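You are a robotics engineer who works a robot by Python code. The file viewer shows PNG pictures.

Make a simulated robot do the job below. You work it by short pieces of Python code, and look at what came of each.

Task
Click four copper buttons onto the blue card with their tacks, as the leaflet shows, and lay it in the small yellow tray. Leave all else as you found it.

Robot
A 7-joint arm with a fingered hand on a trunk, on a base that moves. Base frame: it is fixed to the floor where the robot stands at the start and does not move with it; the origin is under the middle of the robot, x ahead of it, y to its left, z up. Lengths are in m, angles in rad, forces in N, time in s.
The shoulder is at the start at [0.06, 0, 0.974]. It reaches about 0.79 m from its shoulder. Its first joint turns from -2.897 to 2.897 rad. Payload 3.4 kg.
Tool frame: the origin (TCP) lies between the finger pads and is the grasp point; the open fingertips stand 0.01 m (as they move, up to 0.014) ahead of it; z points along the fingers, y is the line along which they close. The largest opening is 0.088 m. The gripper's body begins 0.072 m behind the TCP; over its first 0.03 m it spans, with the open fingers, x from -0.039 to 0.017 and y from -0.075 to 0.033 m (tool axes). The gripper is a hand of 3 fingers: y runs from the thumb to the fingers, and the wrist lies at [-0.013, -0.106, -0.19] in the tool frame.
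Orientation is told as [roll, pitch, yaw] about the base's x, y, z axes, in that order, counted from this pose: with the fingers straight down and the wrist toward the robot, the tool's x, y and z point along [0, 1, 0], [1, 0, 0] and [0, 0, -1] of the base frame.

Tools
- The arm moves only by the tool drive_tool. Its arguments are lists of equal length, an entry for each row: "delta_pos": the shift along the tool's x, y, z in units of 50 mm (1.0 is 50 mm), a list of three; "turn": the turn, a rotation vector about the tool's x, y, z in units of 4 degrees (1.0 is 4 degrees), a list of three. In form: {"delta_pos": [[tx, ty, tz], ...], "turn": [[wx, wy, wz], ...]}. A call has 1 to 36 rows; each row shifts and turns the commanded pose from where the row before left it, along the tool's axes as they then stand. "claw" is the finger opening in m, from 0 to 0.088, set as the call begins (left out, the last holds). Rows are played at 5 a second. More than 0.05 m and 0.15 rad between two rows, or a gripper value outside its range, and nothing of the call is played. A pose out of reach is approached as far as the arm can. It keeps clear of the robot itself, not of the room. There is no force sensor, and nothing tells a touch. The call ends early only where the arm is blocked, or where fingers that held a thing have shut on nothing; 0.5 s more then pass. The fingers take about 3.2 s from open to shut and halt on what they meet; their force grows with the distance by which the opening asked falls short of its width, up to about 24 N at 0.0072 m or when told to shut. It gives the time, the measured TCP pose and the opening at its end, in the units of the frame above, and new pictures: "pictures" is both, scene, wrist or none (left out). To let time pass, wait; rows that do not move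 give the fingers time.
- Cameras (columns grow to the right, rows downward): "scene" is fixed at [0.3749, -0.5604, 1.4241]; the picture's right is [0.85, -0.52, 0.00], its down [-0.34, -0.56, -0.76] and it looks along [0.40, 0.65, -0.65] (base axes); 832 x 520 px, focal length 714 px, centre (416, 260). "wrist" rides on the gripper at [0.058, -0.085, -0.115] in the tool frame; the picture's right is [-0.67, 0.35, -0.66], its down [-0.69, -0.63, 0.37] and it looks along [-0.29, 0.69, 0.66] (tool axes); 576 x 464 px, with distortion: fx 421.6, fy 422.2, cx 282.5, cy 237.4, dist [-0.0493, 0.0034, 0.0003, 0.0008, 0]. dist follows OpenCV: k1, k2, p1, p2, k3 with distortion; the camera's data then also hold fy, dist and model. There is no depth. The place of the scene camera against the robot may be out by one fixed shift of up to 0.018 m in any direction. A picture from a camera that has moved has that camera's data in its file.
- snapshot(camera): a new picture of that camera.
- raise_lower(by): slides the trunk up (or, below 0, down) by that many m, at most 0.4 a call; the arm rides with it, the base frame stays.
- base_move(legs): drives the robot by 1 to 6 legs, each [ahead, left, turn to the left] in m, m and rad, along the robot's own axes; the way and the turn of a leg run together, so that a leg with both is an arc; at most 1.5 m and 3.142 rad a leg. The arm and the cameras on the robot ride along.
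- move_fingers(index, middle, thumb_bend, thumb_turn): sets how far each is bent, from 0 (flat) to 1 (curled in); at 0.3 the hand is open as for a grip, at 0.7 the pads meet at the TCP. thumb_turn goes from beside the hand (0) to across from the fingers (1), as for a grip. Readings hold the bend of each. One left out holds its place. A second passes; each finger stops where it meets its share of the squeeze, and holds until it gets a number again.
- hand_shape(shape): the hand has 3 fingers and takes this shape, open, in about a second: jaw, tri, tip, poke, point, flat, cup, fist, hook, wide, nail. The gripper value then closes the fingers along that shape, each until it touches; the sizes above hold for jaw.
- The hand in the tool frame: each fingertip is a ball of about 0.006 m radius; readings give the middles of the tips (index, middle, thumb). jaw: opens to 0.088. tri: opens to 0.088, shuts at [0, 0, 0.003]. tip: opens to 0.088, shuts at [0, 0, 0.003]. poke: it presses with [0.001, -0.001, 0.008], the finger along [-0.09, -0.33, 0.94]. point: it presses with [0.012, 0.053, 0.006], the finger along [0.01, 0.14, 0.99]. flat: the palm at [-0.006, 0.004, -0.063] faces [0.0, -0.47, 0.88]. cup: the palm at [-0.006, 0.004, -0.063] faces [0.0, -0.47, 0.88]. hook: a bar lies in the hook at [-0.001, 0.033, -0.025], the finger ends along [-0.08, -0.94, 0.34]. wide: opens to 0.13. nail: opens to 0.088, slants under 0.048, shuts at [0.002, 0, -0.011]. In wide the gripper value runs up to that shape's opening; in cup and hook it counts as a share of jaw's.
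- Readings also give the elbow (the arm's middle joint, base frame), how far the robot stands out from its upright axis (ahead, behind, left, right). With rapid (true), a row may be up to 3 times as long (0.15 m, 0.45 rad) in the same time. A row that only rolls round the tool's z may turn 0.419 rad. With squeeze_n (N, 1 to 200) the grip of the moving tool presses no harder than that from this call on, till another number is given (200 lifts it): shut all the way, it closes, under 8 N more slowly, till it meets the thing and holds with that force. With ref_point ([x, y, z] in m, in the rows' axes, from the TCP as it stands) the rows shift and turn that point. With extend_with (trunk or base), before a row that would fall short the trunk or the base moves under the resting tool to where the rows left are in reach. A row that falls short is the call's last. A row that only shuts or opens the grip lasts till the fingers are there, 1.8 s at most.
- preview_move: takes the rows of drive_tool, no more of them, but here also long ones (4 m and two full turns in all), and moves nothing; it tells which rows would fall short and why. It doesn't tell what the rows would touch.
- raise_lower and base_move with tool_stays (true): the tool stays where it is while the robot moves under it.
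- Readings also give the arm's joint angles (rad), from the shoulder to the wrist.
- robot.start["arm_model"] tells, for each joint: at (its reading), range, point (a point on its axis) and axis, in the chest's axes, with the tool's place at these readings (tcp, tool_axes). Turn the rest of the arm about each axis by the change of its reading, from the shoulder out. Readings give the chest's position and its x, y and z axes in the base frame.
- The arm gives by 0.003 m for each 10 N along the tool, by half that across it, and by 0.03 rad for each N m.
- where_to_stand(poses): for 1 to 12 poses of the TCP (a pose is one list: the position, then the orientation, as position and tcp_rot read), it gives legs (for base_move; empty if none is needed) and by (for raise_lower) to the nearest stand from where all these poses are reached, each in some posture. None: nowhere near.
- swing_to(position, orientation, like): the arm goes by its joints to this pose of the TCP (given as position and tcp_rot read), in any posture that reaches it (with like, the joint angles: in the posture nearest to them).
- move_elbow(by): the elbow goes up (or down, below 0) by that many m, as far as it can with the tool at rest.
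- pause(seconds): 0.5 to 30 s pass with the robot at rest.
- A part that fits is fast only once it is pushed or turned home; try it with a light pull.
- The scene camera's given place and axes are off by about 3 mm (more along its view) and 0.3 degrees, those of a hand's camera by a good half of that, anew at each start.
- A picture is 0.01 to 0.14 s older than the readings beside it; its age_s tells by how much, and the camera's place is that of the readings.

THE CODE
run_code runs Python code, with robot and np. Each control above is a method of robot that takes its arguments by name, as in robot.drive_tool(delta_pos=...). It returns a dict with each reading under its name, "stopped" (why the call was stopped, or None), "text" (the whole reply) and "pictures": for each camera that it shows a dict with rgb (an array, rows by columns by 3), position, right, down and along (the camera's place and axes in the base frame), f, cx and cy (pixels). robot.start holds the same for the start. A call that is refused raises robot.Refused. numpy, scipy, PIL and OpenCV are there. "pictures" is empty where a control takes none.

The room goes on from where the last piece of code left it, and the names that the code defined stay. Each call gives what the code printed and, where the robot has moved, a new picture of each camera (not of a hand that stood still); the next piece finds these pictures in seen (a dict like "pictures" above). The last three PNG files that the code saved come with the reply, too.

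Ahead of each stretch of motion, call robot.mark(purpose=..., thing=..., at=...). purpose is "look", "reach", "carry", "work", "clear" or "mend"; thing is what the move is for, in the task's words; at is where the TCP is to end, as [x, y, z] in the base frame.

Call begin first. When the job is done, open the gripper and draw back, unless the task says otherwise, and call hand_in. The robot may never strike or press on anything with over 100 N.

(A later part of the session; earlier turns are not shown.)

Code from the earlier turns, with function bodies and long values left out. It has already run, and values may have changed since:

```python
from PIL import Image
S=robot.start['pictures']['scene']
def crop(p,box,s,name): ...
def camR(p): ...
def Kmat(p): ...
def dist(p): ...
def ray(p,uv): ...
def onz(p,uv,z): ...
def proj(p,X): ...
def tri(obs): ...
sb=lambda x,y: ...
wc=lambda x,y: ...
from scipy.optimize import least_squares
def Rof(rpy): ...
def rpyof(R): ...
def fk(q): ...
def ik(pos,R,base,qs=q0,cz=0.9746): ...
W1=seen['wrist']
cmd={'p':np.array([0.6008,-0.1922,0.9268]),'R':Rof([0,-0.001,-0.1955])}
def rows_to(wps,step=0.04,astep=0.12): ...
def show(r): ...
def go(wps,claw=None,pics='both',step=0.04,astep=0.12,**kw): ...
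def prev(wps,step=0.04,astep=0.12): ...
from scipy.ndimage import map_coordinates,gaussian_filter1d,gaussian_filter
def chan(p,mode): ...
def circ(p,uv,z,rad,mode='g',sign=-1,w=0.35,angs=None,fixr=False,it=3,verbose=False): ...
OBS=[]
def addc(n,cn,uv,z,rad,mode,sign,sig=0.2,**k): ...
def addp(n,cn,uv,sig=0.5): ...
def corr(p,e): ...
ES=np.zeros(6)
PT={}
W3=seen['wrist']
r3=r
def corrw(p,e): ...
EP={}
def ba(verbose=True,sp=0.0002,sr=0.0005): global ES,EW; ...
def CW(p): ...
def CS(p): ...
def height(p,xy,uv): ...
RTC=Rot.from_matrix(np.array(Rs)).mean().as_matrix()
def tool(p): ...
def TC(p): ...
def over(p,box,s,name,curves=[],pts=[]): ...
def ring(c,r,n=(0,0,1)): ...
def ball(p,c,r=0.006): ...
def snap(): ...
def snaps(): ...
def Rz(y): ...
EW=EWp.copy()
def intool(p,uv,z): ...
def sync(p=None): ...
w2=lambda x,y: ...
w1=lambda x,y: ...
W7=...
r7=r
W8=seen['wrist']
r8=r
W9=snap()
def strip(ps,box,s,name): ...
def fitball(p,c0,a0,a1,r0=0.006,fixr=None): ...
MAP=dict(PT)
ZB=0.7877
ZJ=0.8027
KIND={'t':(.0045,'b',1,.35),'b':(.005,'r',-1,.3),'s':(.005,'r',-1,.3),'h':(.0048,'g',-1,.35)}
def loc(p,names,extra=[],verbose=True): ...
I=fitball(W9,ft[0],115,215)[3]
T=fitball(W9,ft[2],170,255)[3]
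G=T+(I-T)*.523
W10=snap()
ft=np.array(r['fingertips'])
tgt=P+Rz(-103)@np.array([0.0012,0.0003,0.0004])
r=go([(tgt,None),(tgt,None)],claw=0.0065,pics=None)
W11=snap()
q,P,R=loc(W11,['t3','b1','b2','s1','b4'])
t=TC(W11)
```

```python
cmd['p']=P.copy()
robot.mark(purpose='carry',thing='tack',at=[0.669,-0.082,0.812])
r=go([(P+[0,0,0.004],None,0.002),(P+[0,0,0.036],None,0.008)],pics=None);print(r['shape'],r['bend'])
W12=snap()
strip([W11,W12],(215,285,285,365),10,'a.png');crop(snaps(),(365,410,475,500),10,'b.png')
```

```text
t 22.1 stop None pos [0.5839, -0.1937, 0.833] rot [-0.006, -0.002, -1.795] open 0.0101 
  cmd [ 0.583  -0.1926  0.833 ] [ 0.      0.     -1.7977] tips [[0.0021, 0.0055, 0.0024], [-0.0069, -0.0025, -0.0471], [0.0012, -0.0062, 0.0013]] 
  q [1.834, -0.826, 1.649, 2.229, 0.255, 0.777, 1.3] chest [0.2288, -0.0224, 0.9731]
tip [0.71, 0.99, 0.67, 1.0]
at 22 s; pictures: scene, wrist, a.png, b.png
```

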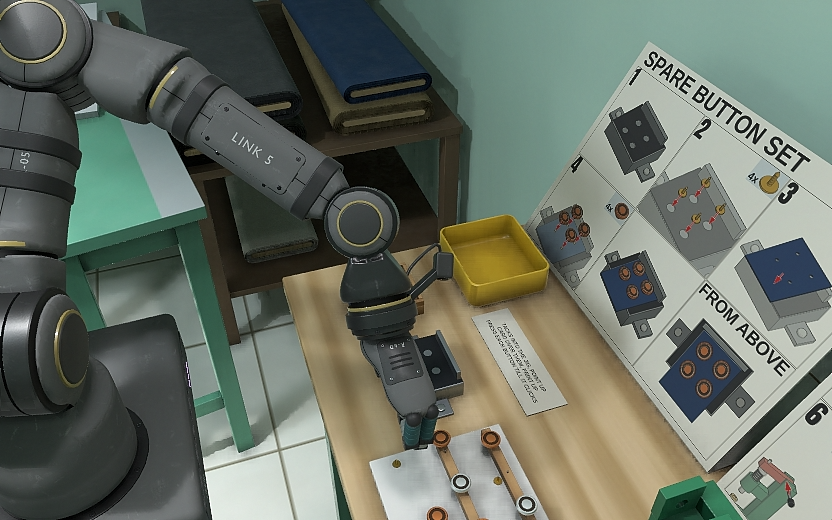

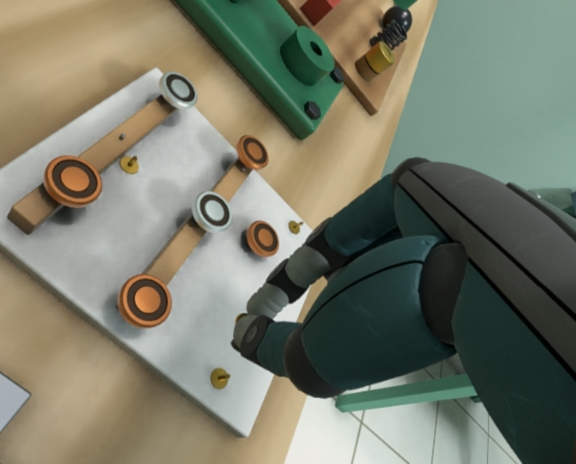

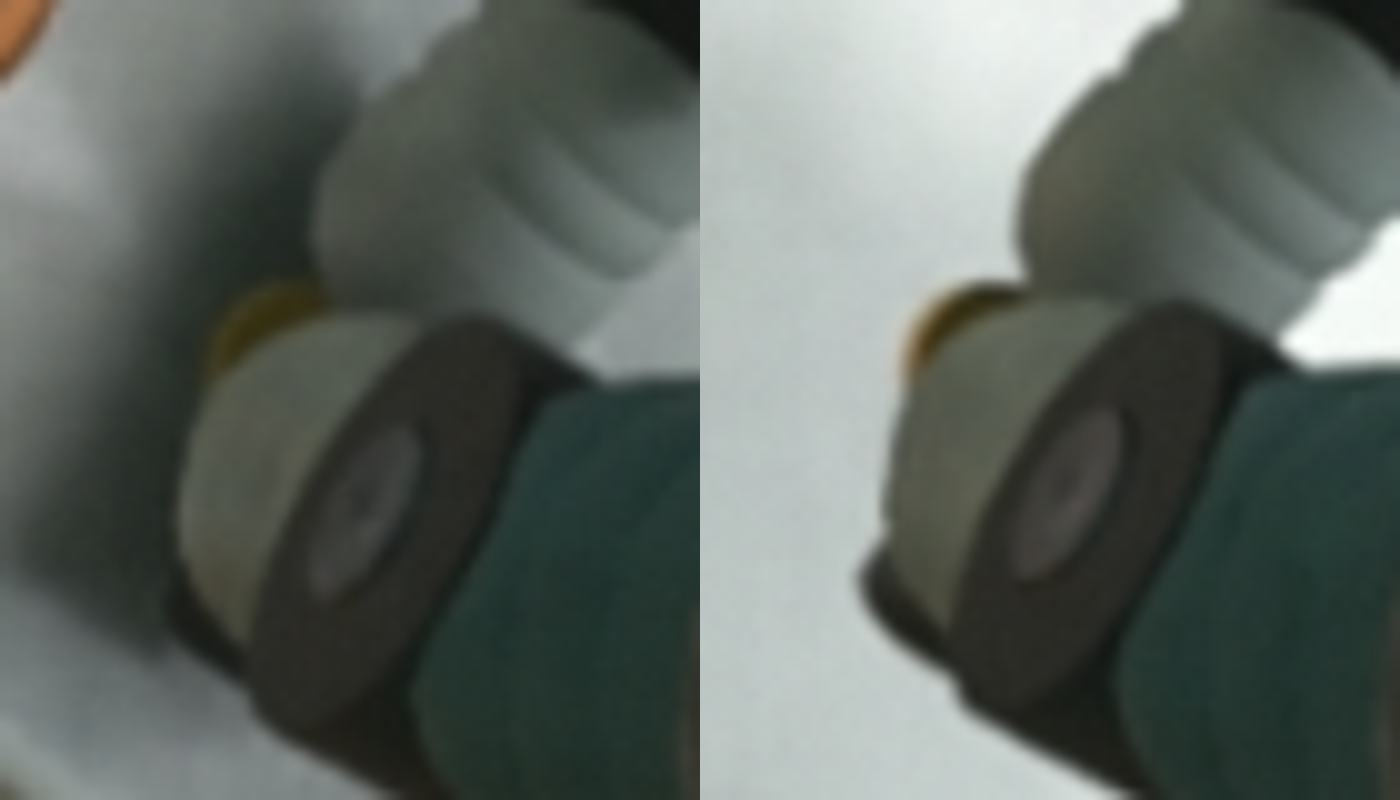

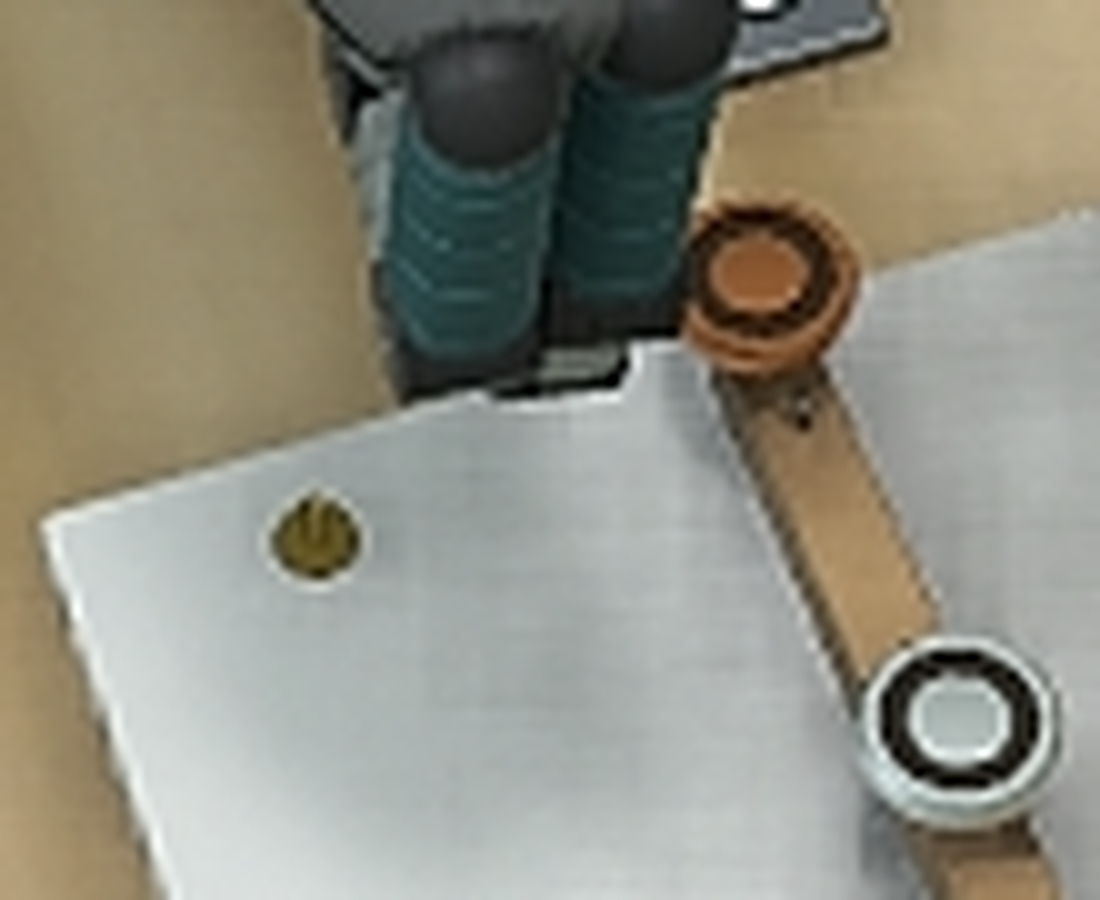

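```python
def headfit(p,z,c0=(0.0019,0.0005),mode='b',sign=1,a=(-25,50)):
    t=TC(p);u,c,_=circ(t,proj(t,[c0[0],c0[1],z]),z,.0045,mode,sign,w=.3,angs=np.radians(np.linspace(*a,24)),fixr=True,verbose=True);return c
H=headfit(W12,0.0087);headfit(W11,0.0087,mode='y',sign=-1)
q,P,R=loc(W12,['t3','b1','b2','s1','b4','t4']);
u,c,_=circ(q,proj(q,MAP['t2b']),MAP['t2b'][2],.0045,'b',1,verbose=True);MAP['t2b']=c
def above(n,H,h,y=-103,z=None):
    o=Rz(y)@H;return np.r_[MAP[n][:2]-o[:2],(ZJ+0.0006 if z is None else z)+H[2]+h]
tgt=above('h_nr',H,0.003)
robot.mark(purpose='carry',thing='tack',at=above('h_nr',H,0).tolist())
r=go([(tgt+[-0.005,-0.01,0.018],None,0.025),(tgt+[0,0,0.006],None,0.01),(tgt,None,0.003),(tgt,None)],pics=None)
W13=snap();q,P,R=loc(W13,['h_fr','h_fl','h_nl','b1','b2'])
print('seat',R.T@(MAP['h_nr']-P));H=headfit(W13,.0087,mode='y',sign=-1)
over(TC(W13),(200,280,300,380),10,'a.png',[ring(R.T@(MAP['h_nr']-P),.0048),ring(H,.0045)],[])
```

```text
c [0.0019 0.0001 0.0087] r 4.5 n 24 mad 0.045
   c [ 0.0019 -0.0002  0.0087] r 4.5 n 24 mad 0.047
loc [ 0.5841 -0.1922  0.8333] [-0.004   0.0001 -1.794 ] res [0.03 0.13 0.11 0.06 0.11 0.1 ] minus cmd [1.14 0.36 0.32]
   c [ 0.5697 -0.1839  0.7885] r 4.52 n 72 mad 0.053
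t 24.5 stop None pos [0.6349, -0.1046, 0.8139] rot [-0.006, -0.002, -1.795] open 0.0077 
  cmd [ 0.635  -0.1036  0.815 ] [ 0.      0.     -1.7977] tips [[0.0016, 0.0084, 0.0033], [-0.0065, -0.0023, -0.0405], [-0.0004, -0.0096, 0.0015]] 
  q [1.756, -0.958, 1.789, 2.033, 0.349, 0.976, 1.496] chest [0.2288, -0.0222, 0.9732]
loc [ 0.6346 -0.103   0.8136] [-0.0031 -0.0017 -1.7941] res [0.2  0.07 0.11 0.21 0.36] minus cmd [-0.38  0.58 -1.38]
seat [0.0025 0.0006 0.0108]
   c [0.0026 0.0005 0.0087] r 4.5 n 24 mad 0.044
at 25 s; pictures: scene, wrist, a.png
```

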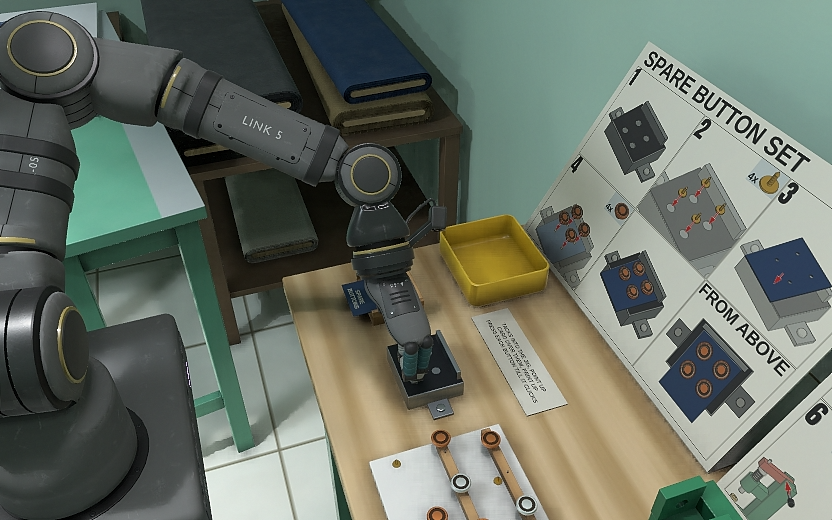

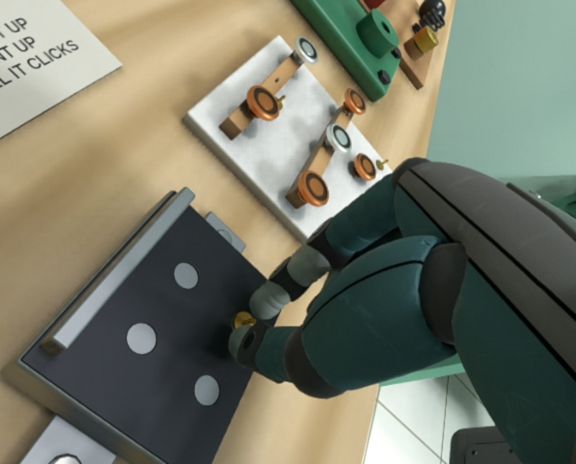

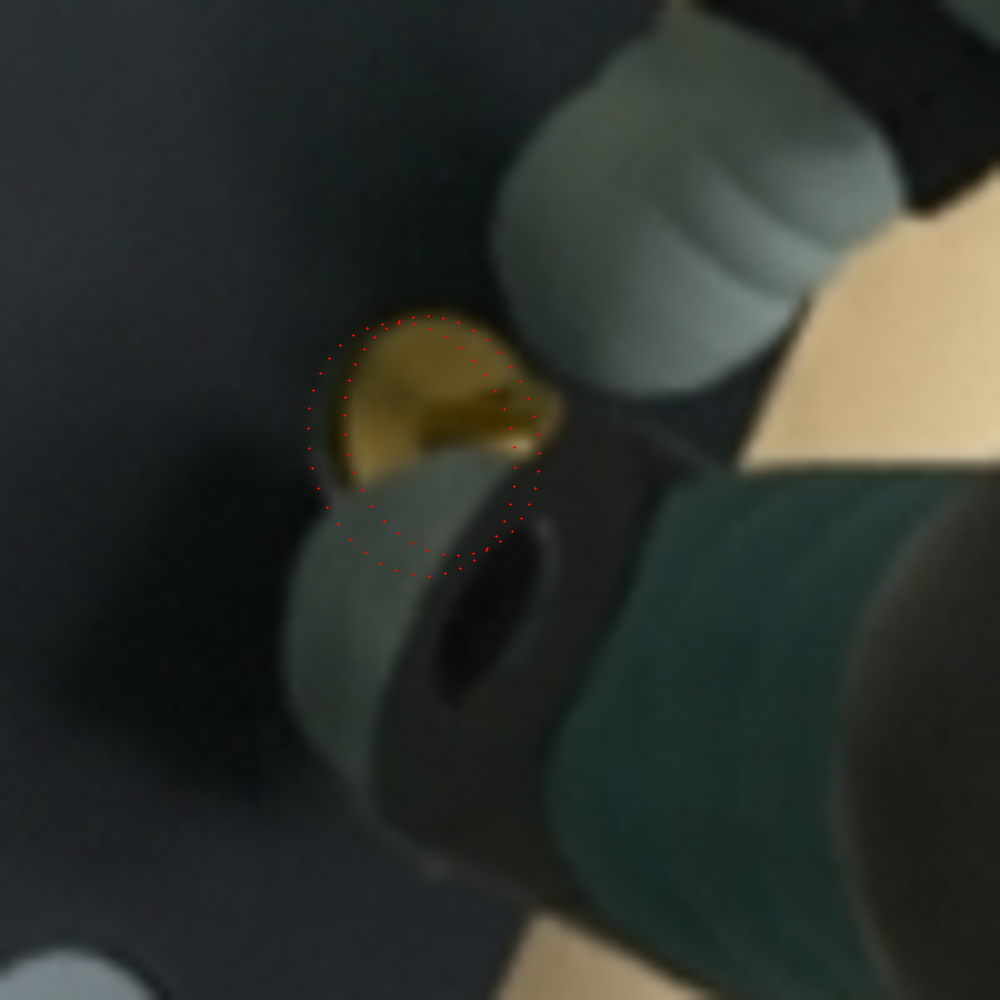

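```python
cmd['p']=P.copy()
robot.mark(purpose='clear',thing='tack',at=(P+[0,0,0.022]).tolist())
r=go([(P+[0,0,0.004],None,0.002),(P+[0,0,0.022],None,0.009)],claw=0.013,pics=None)
W14=snap();q,P,R=loc(W14,['h_fr','h_fl','h_nl','b1','b2'])
u,c,_=circ(q,proj(q,MAP['h_nr']),ZJ+.001,.0044,'y',-1,verbose=True);print(c-MAP['h_nr'])
over(q,(190,310,250,370),16,'a.png',[ring(MAP['h_nr'],.0048)],[MAP['h_nr']+[0,0,.0087]]);crop(snaps(),(380,320,475,420),10,'b.png')
crop(W14,(20,200,260,440),5,'c.png')
```

```text
t 25.8 stop None pos [0.6349, -0.1052, 0.8364] rot [-0.006, -0.002, -1.795] open 0.0142 
  cmd [ 0.6346 -0.103   0.8356] [ 0.      0.     -1.7977] tips [[0.0002, 0.012, 0.0025], [-0.0065, -0.0023, -0.0405], [-0.0009, -0.0133, 0.0024]] 
  q [1.723, -0.929, 1.728, 2.026, 0.318, 1.021, 1.48] chest [0.2288, -0.0223, 0.9731]
loc [ 0.6338 -0.1031  0.8355] [-0.0042 -0.0008 -1.7942] res [0.19 0.06 0.05 0.13 0.23] minus cmd [-0.81 -0.06 -0.1 ]
   c [ 0.6363 -0.1048  0.8037] r 4.55 n 72 mad 0.102
[-0.0005 -0.0007  0.0009]
at 26 s; pictures: scene, wrist, a.png, b.png, c.png
```

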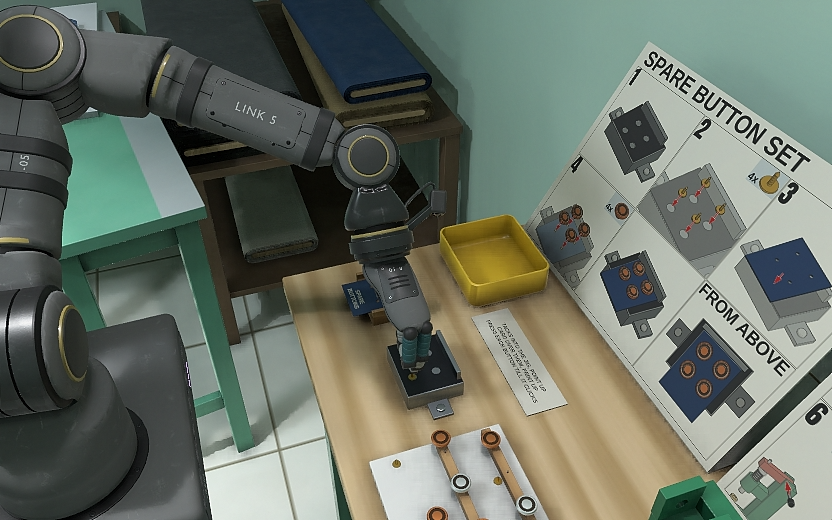

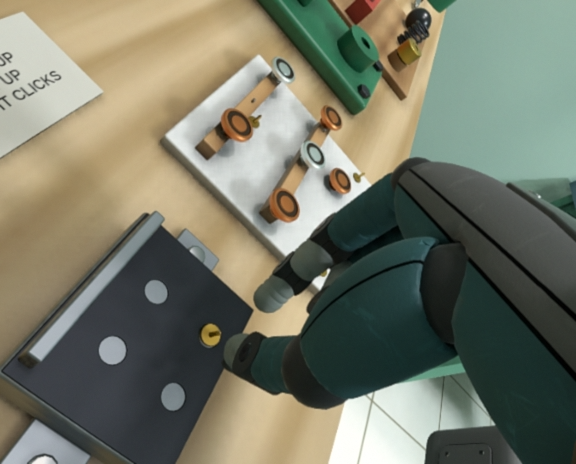

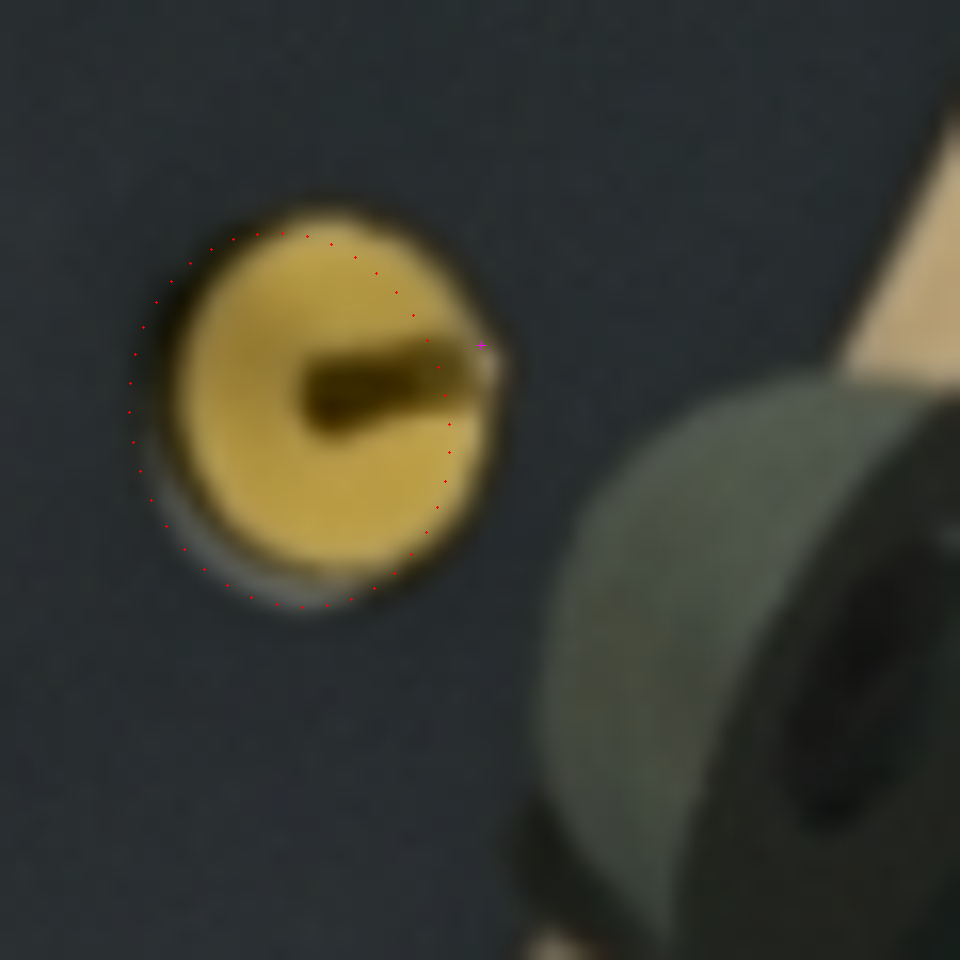

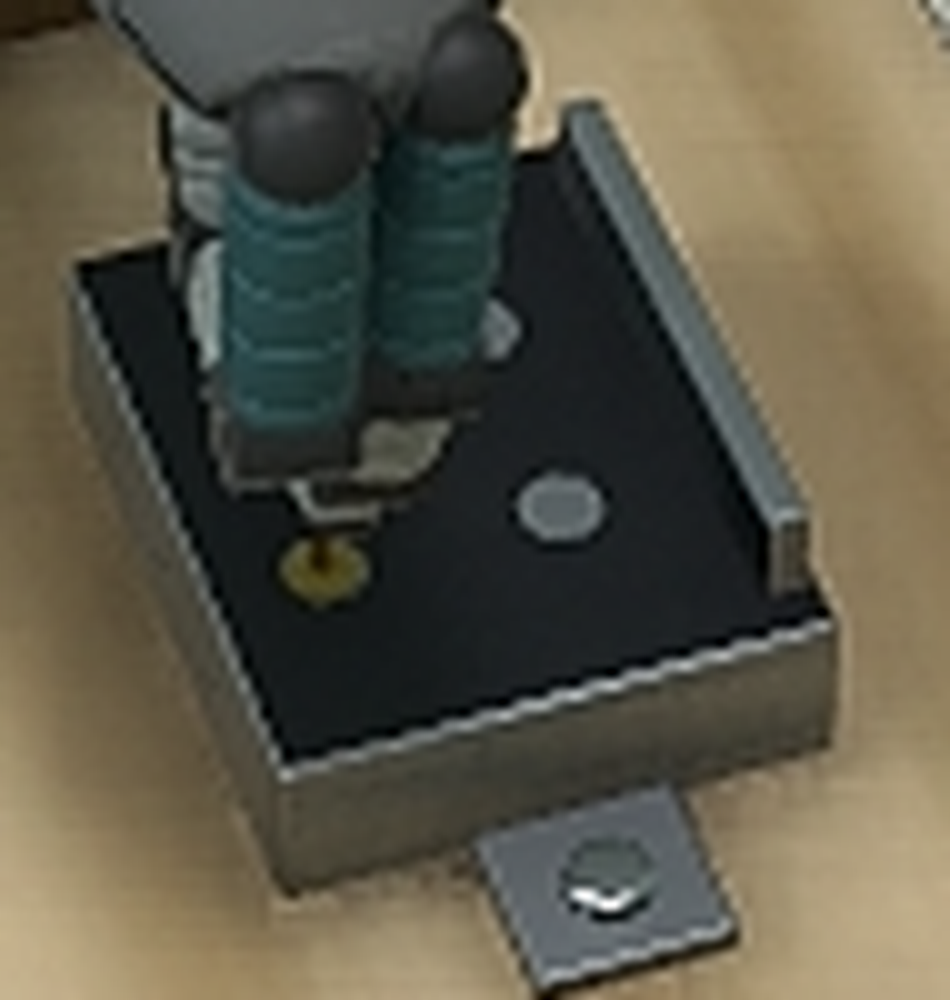

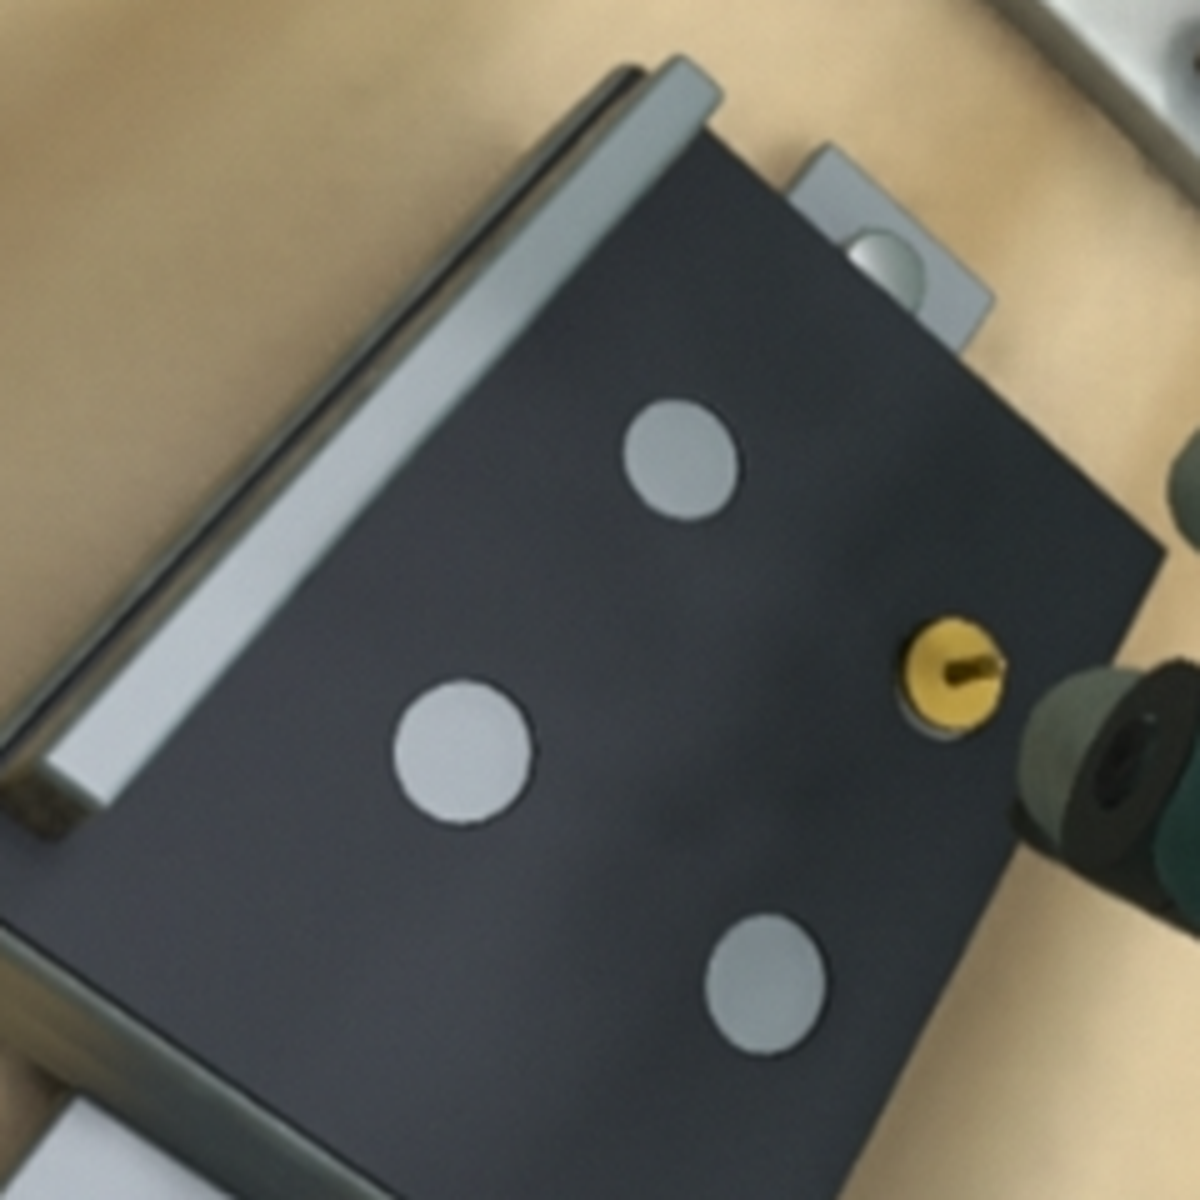

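```python
def avgsnap(cam,n=4):
    ps=[robot.snapshot(camera=cam)['pictures'][cam] for i in range(n)];p=dict(ps[-1]);p['rgb']=np.mean([x['rgb'] for x in ps],0).round().astype(np.uint8);return p
S14=seen['scene'];s=CS(S14)
us,cs,_=circ(s,proj(s,c),ZJ+.001,.0044,'y',-1,verbose=True);us,cs,_=circ(s,proj(s,c),ZJ+.001,.0044,'r',-1,verbose=True)
_,cc,_=circ(CS(S),proj(s,MAP['h_nr']),MAP['h_nr'][2],.0048,'g',-1,verbose=True)
u,c,_=circ(q,proj(q,MAP['h_nr']),ZJ+.001,.0044,'r',-1,verbose=True)
X,e=tri([(s,us),(q,u)]);print(X-MAP['h_nr'],e)
print(height(q,X,(220.9,332.1)))
for n in ['h_fr','h_fl','h_nl']:
    _,cc,_=circ(q,proj(q,MAP[n]),MAP[n][2],.0048,'g',-1);print(n,(cc-MAP[n])*1e3)
# card holes
for p in (CS(S),):
    for n in ['ch_nl','ch_fl','ch_nr','ch_fr']:circ(p,proj(p,MAP[n]),MAP[n][2],.0018,'r',-1,w=.6,verbose=True)
crop(S14,(360,270,410,310),24,'a.png');crop(S,(640,160,790,290),8,'b.png')
```

```text
c [ 0.6362 -0.1047  0.8037] r 4.2 n 72 mad 0.04
   c [ 0.6365 -0.1047  0.8037] r 4.7 n 72 mad 0.103
   c [ 0.6368 -0.1042  0.8028] r 4.78 n 72 mad 0.112
   c [ 0.6363 -0.1049  0.8037] r 4.52 n 72 mad 0.103
[-0.0004 -0.0007  0.0011] [0.0, 0.0]
(np.float64(0.811), array([-0.7, -1.8]))
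h_fr [ 0.0392 -0.0591  0.    ]
h_fl [0.0094 0.0156 0.    ]
h_nl [-0.0052  0.0171  0.    ]
   c [0.6715 0.0553 0.7971] r 1.77 n 72 mad 0.097
   c [0.699  0.0497 0.7971] r 1.88 n 72 mad 0.062
   c [0.6655 0.0281 0.7971] r 1.53 n 72 mad 0.066
   c [0.6931 0.0223 0.7971] r 1.74 n 72 mad 0.11
at 26 s; pictures: a.png, b.png
```

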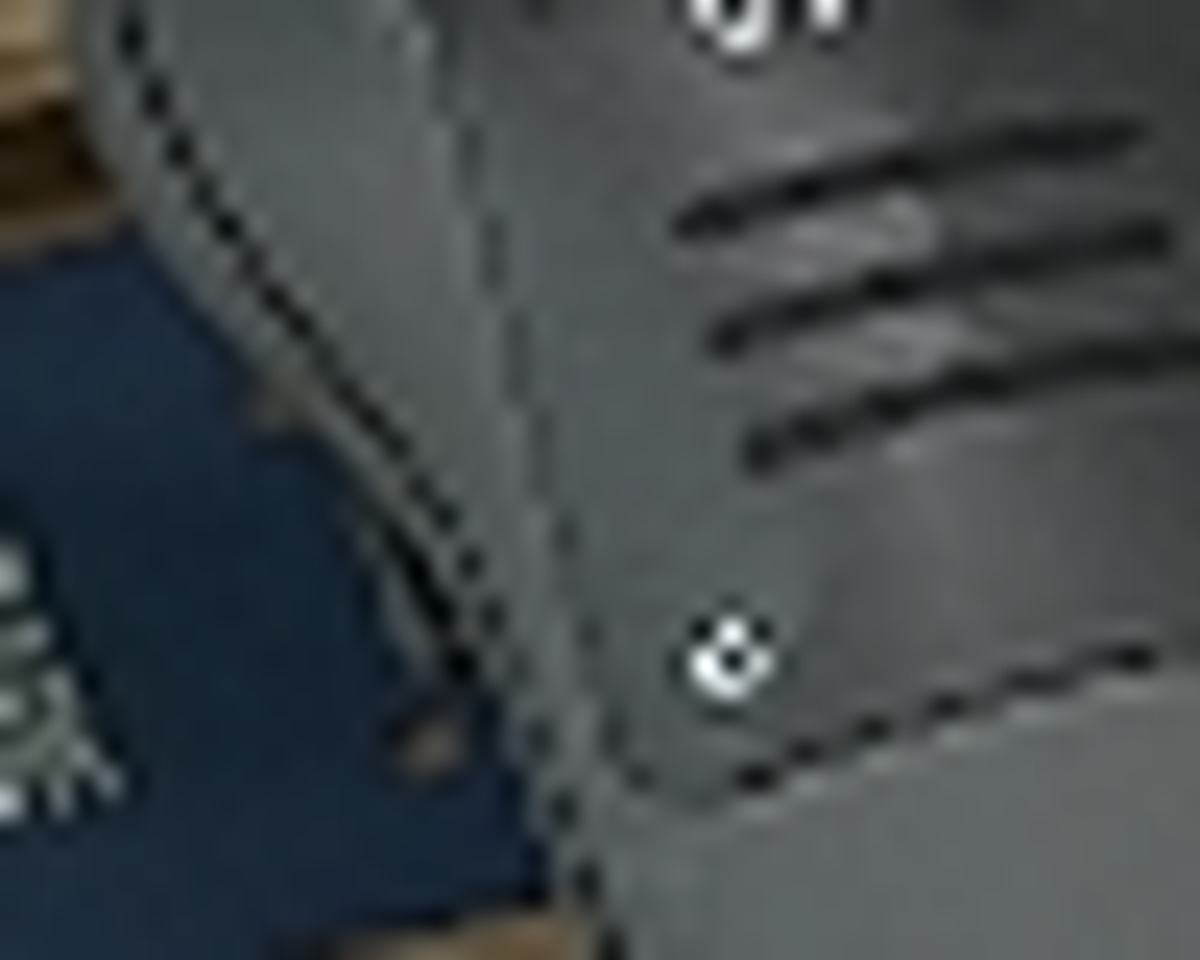

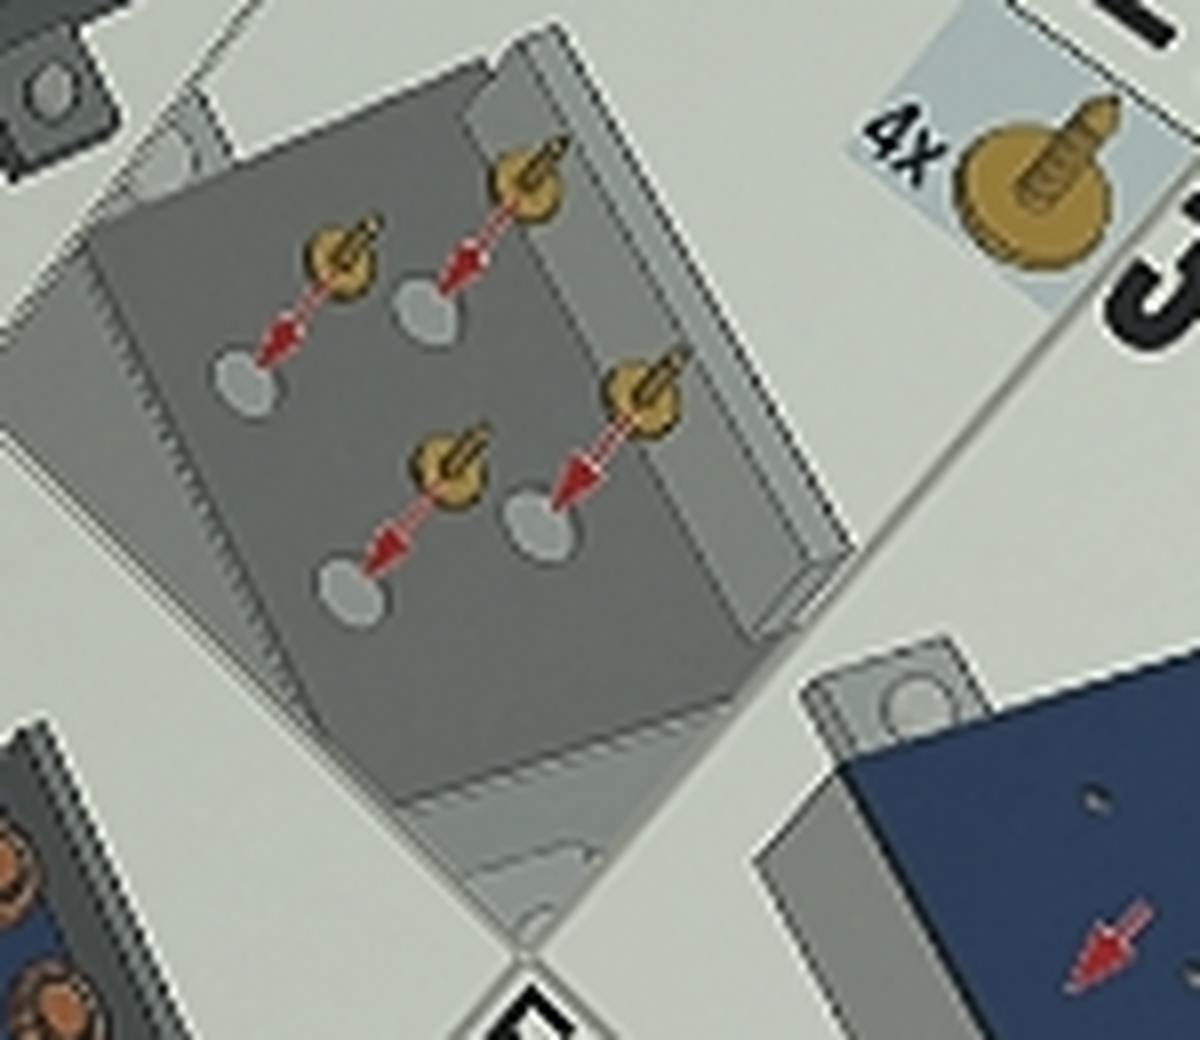

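```python
A14=avgsnap('wrist',6);B14=avgsnap('scene',6)
def enh(p,box,s,name,gam=0.55):
    a=(255*(p['rgb']/255.)**gam).astype(np.uint8);im=Image.fromarray(a).crop(box);im.resize((int(im.width*s),int(im.height*s)),Image.BICUBIC).save(name)
enh(A14,(135,270,235,360),12,'a.png');enh(B14,(395,355,455,390),22,'b.png')
qq=dict(q);qq['rgb']=A14['rgb']
over(qq,(194,318,230,354),28,'c.png',[ring(X,.0045),ring(X,.0011),ring(X+[0,0,.0057],.0011)],[X+[0,0,.0077]])
w14=lambda x,y:(20+x/5-.5,200+y/5-.5);q1=corrw(CW(W1),EP['W1']);sc=lambda x,y:(330+x/7-.5,250+y/7-.5)
print('corner nr',tri([(q,w14(1168,550)),(q1,w1(215,1265)),(CS(S),sc(549,1035))]))
```

```text
corner nr (array([ 0.6185, -0.1263,  0.8019]), [0.0001, 0.0003, 0.0002])
at 26 s; pictures: a.png, b.png, c.png
```

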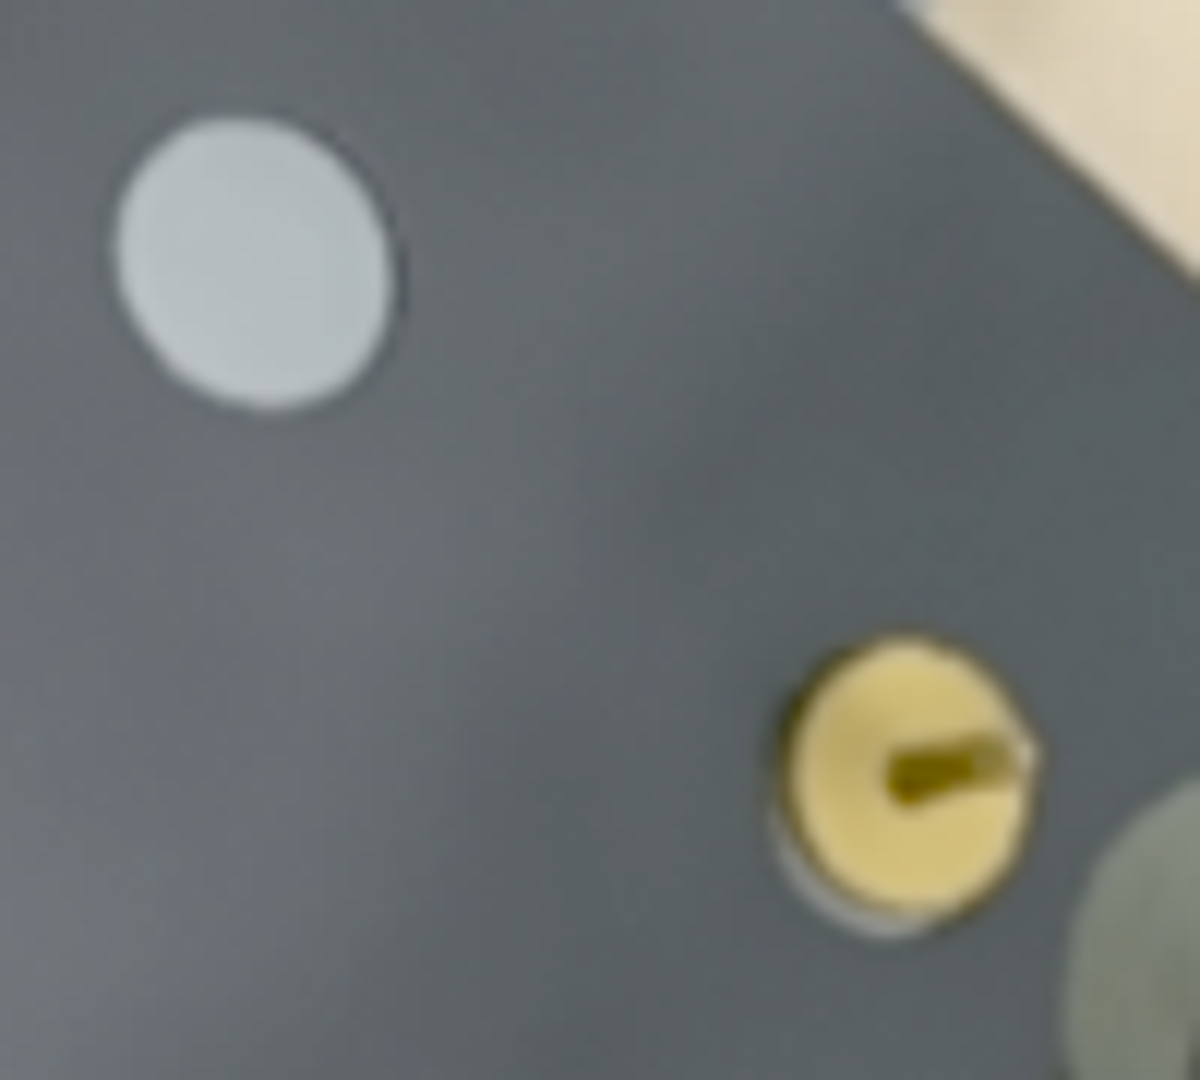

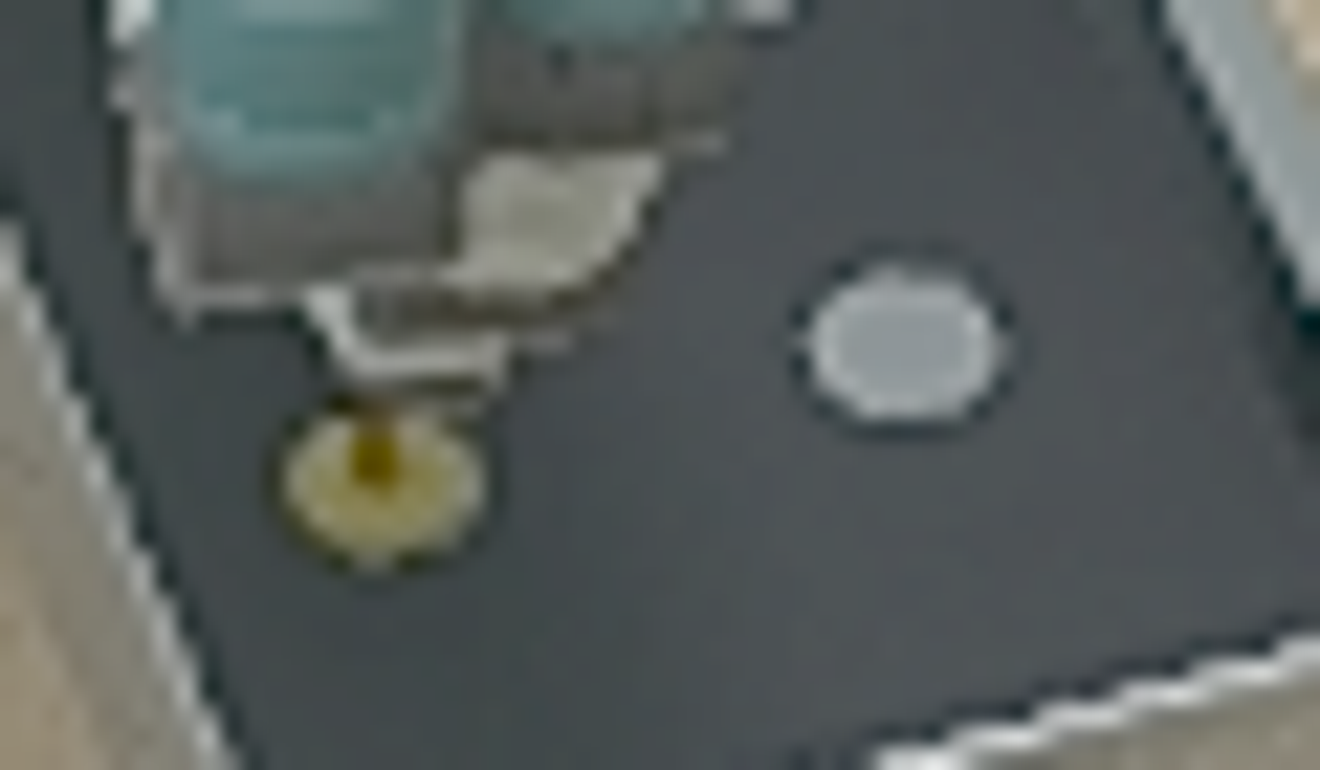

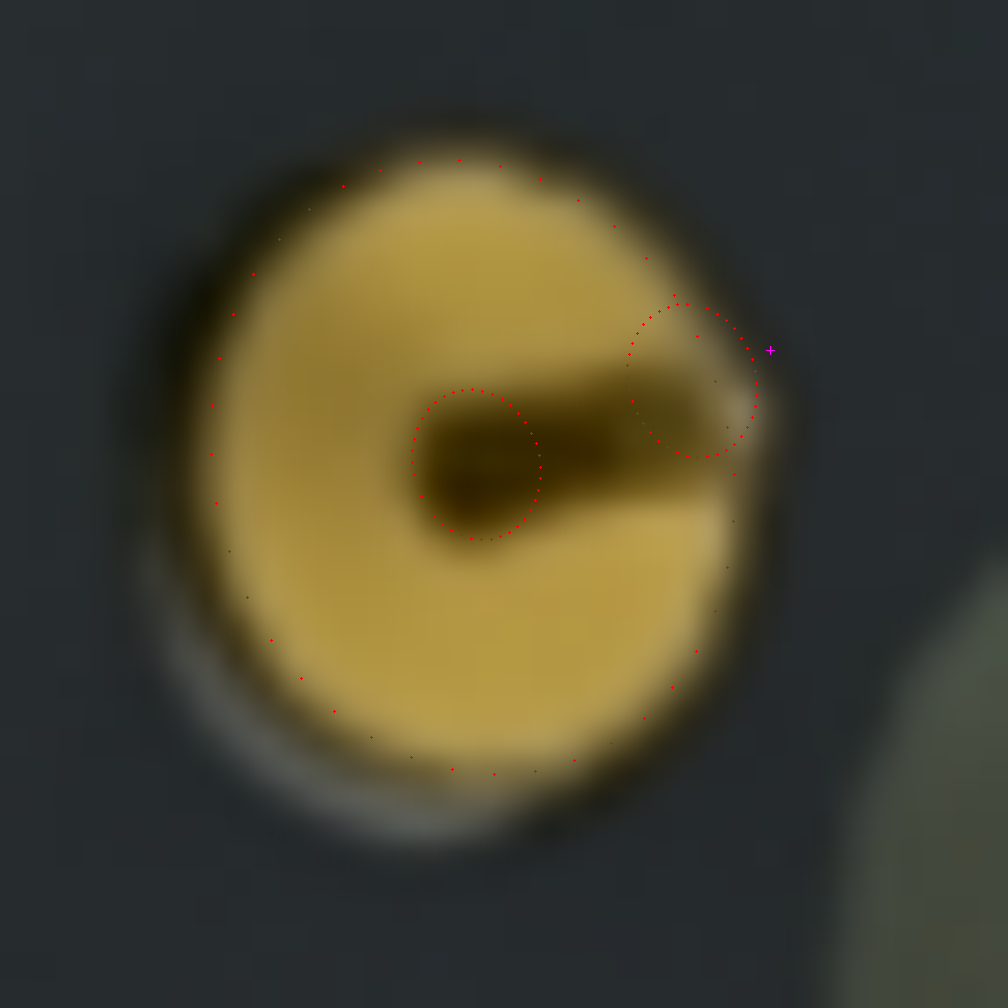

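```python
q7,_,_=loc(W7,['t1','t2b','t3','t4','b1','b2','b3','s1'])
for n,f in [('t1','a.png'),('t2b','b.png')]:
    u,c,_=circ(q7,proj(q7,MAP[n]),MAP[n][2],.0045,'b',1,verbose=True);x0,y0=int(u[0])-16,int(u[1])-18
    over(q7,(x0,y0,x0+36,y0+36),24,f,[ring(c+[0,0,.0006],.0044),ring(c-[0,0,.0006],.0044),ring(c+[0,0,.0006],.0011),ring(c+[0,0,.0057],.0011)],[c+[0,0,.008]])
```

```text
loc [ 0.5838 -0.1935  0.821 ] [-0.0055  0.0005 -1.7944] res [0.1  0.08 0.04 0.11 0.06 0.01 0.18 0.07] minus cmd [-50.78 -90.49 -14.58]
   c [ 0.5844 -0.1935  0.7886] r 4.54 n 72 mad 0.052
   c [ 0.5698 -0.1839  0.7885] r 4.52 n 72 mad 0.054
at 26 s; pictures: a.png, b.png
```

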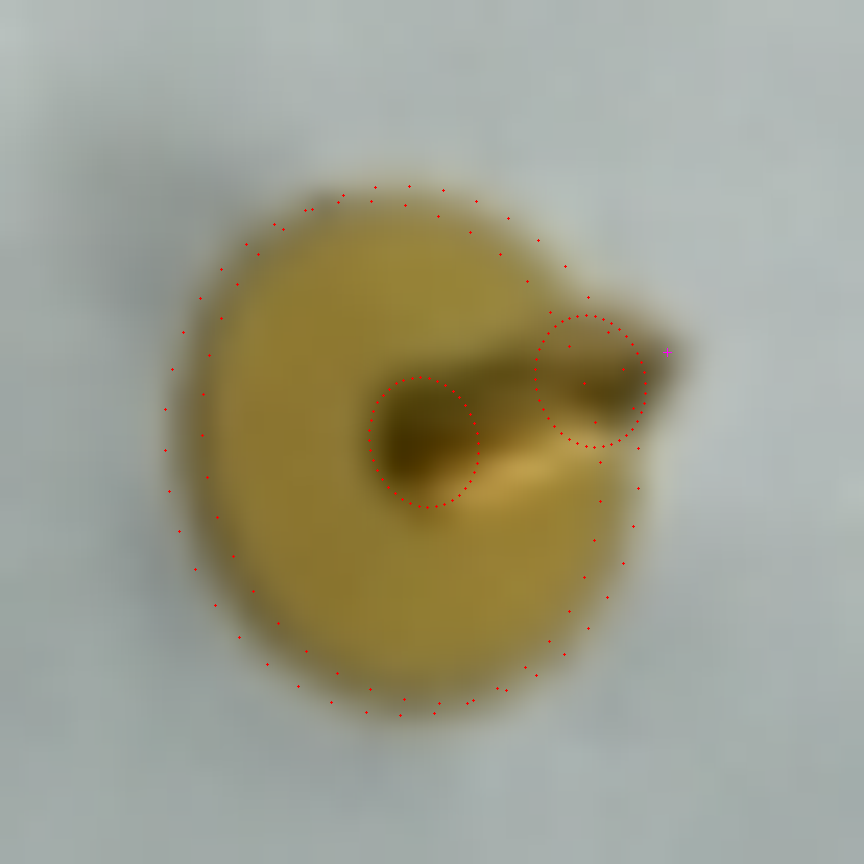

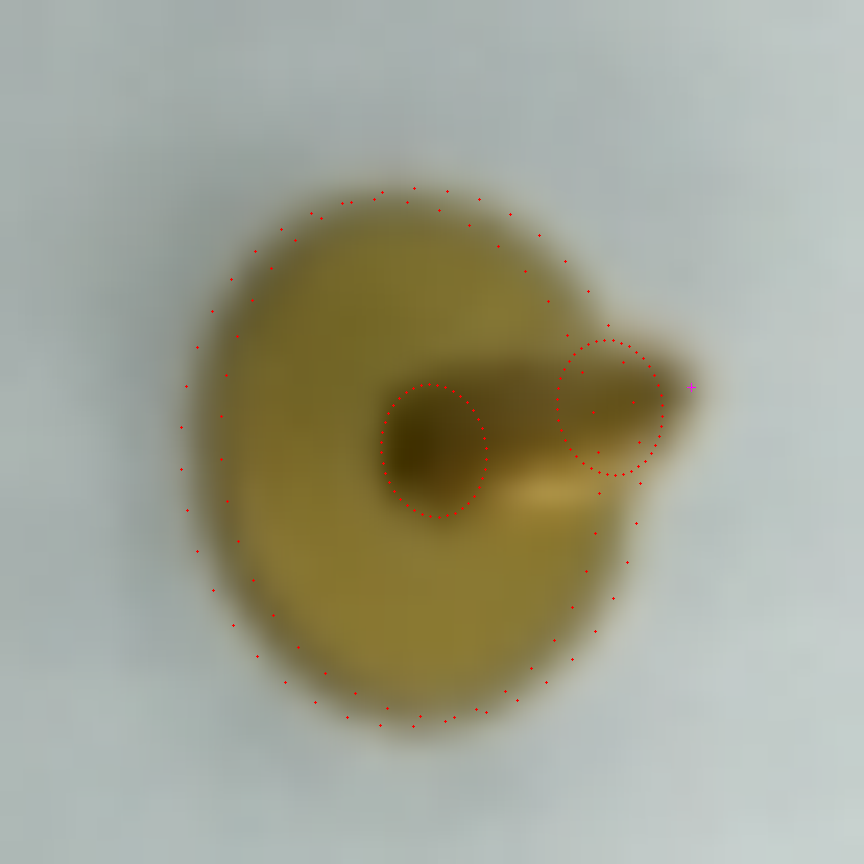

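```python
GT=np.array([0.0016,0.0002])
def pickpose(n,y=-103,z=0.7972,g=GT):
    o=Rz(y)@np.r_[g,0];return np.r_[MAP[n][:2]-o[:2],z]
tgt=pickpose('t2b')
robot.mark(purpose='reach',thing='tack',at=tgt.tolist())
r=go([(tgt+[0.003,0.004,0.033],None,0.03),(tgt+[0,0,0.009],None,0.012),(tgt+[0,0,0.0008],None,0.003),(tgt+[0,0,0.0008],None)],pics=None)
def lookpick(n,lm,g=GT):
    global q,P,R,Wc
    Wc=snap();q,P,R=loc(Wc,lm);x=R.T@(MAP[n]-P);print('tack in tool',x)
    over(TC(Wc),(200,270,310,380),9,'a.png',[ring(x,.0045)],[np.r_[g,.003]]);return x
x=lookpick('t2b',['t3','b1','b2','s1','b4'])
```

```text
t 28.1 stop None pos [0.5668, -0.1851, 0.7981] rot [-0.004, -0.003, -1.795] open 0.0142 
  cmd [ 0.5682 -0.1834  0.798 ] [ 0.      0.     -1.7977] tips [[0.0002, 0.012, 0.0025], [-0.0065, -0.0023, -0.0405], [-0.0009, -0.0133, 0.0024]] 
  q [1.826, -0.86, 1.73, 2.318, 0.319, 0.682, 1.326] chest [0.2288, -0.0224, 0.9732]
loc [ 0.5674 -0.1833  0.7989] [-0.0062 -0.0016 -1.7949] res [0.18 0.2  0.21 0.16 0.26] minus cmd [-0.84  0.08  0.9 ]
tack in tool [0.0025 0.0001 0.0104]
at 28 s; pictures: scene, wrist, a.png
```

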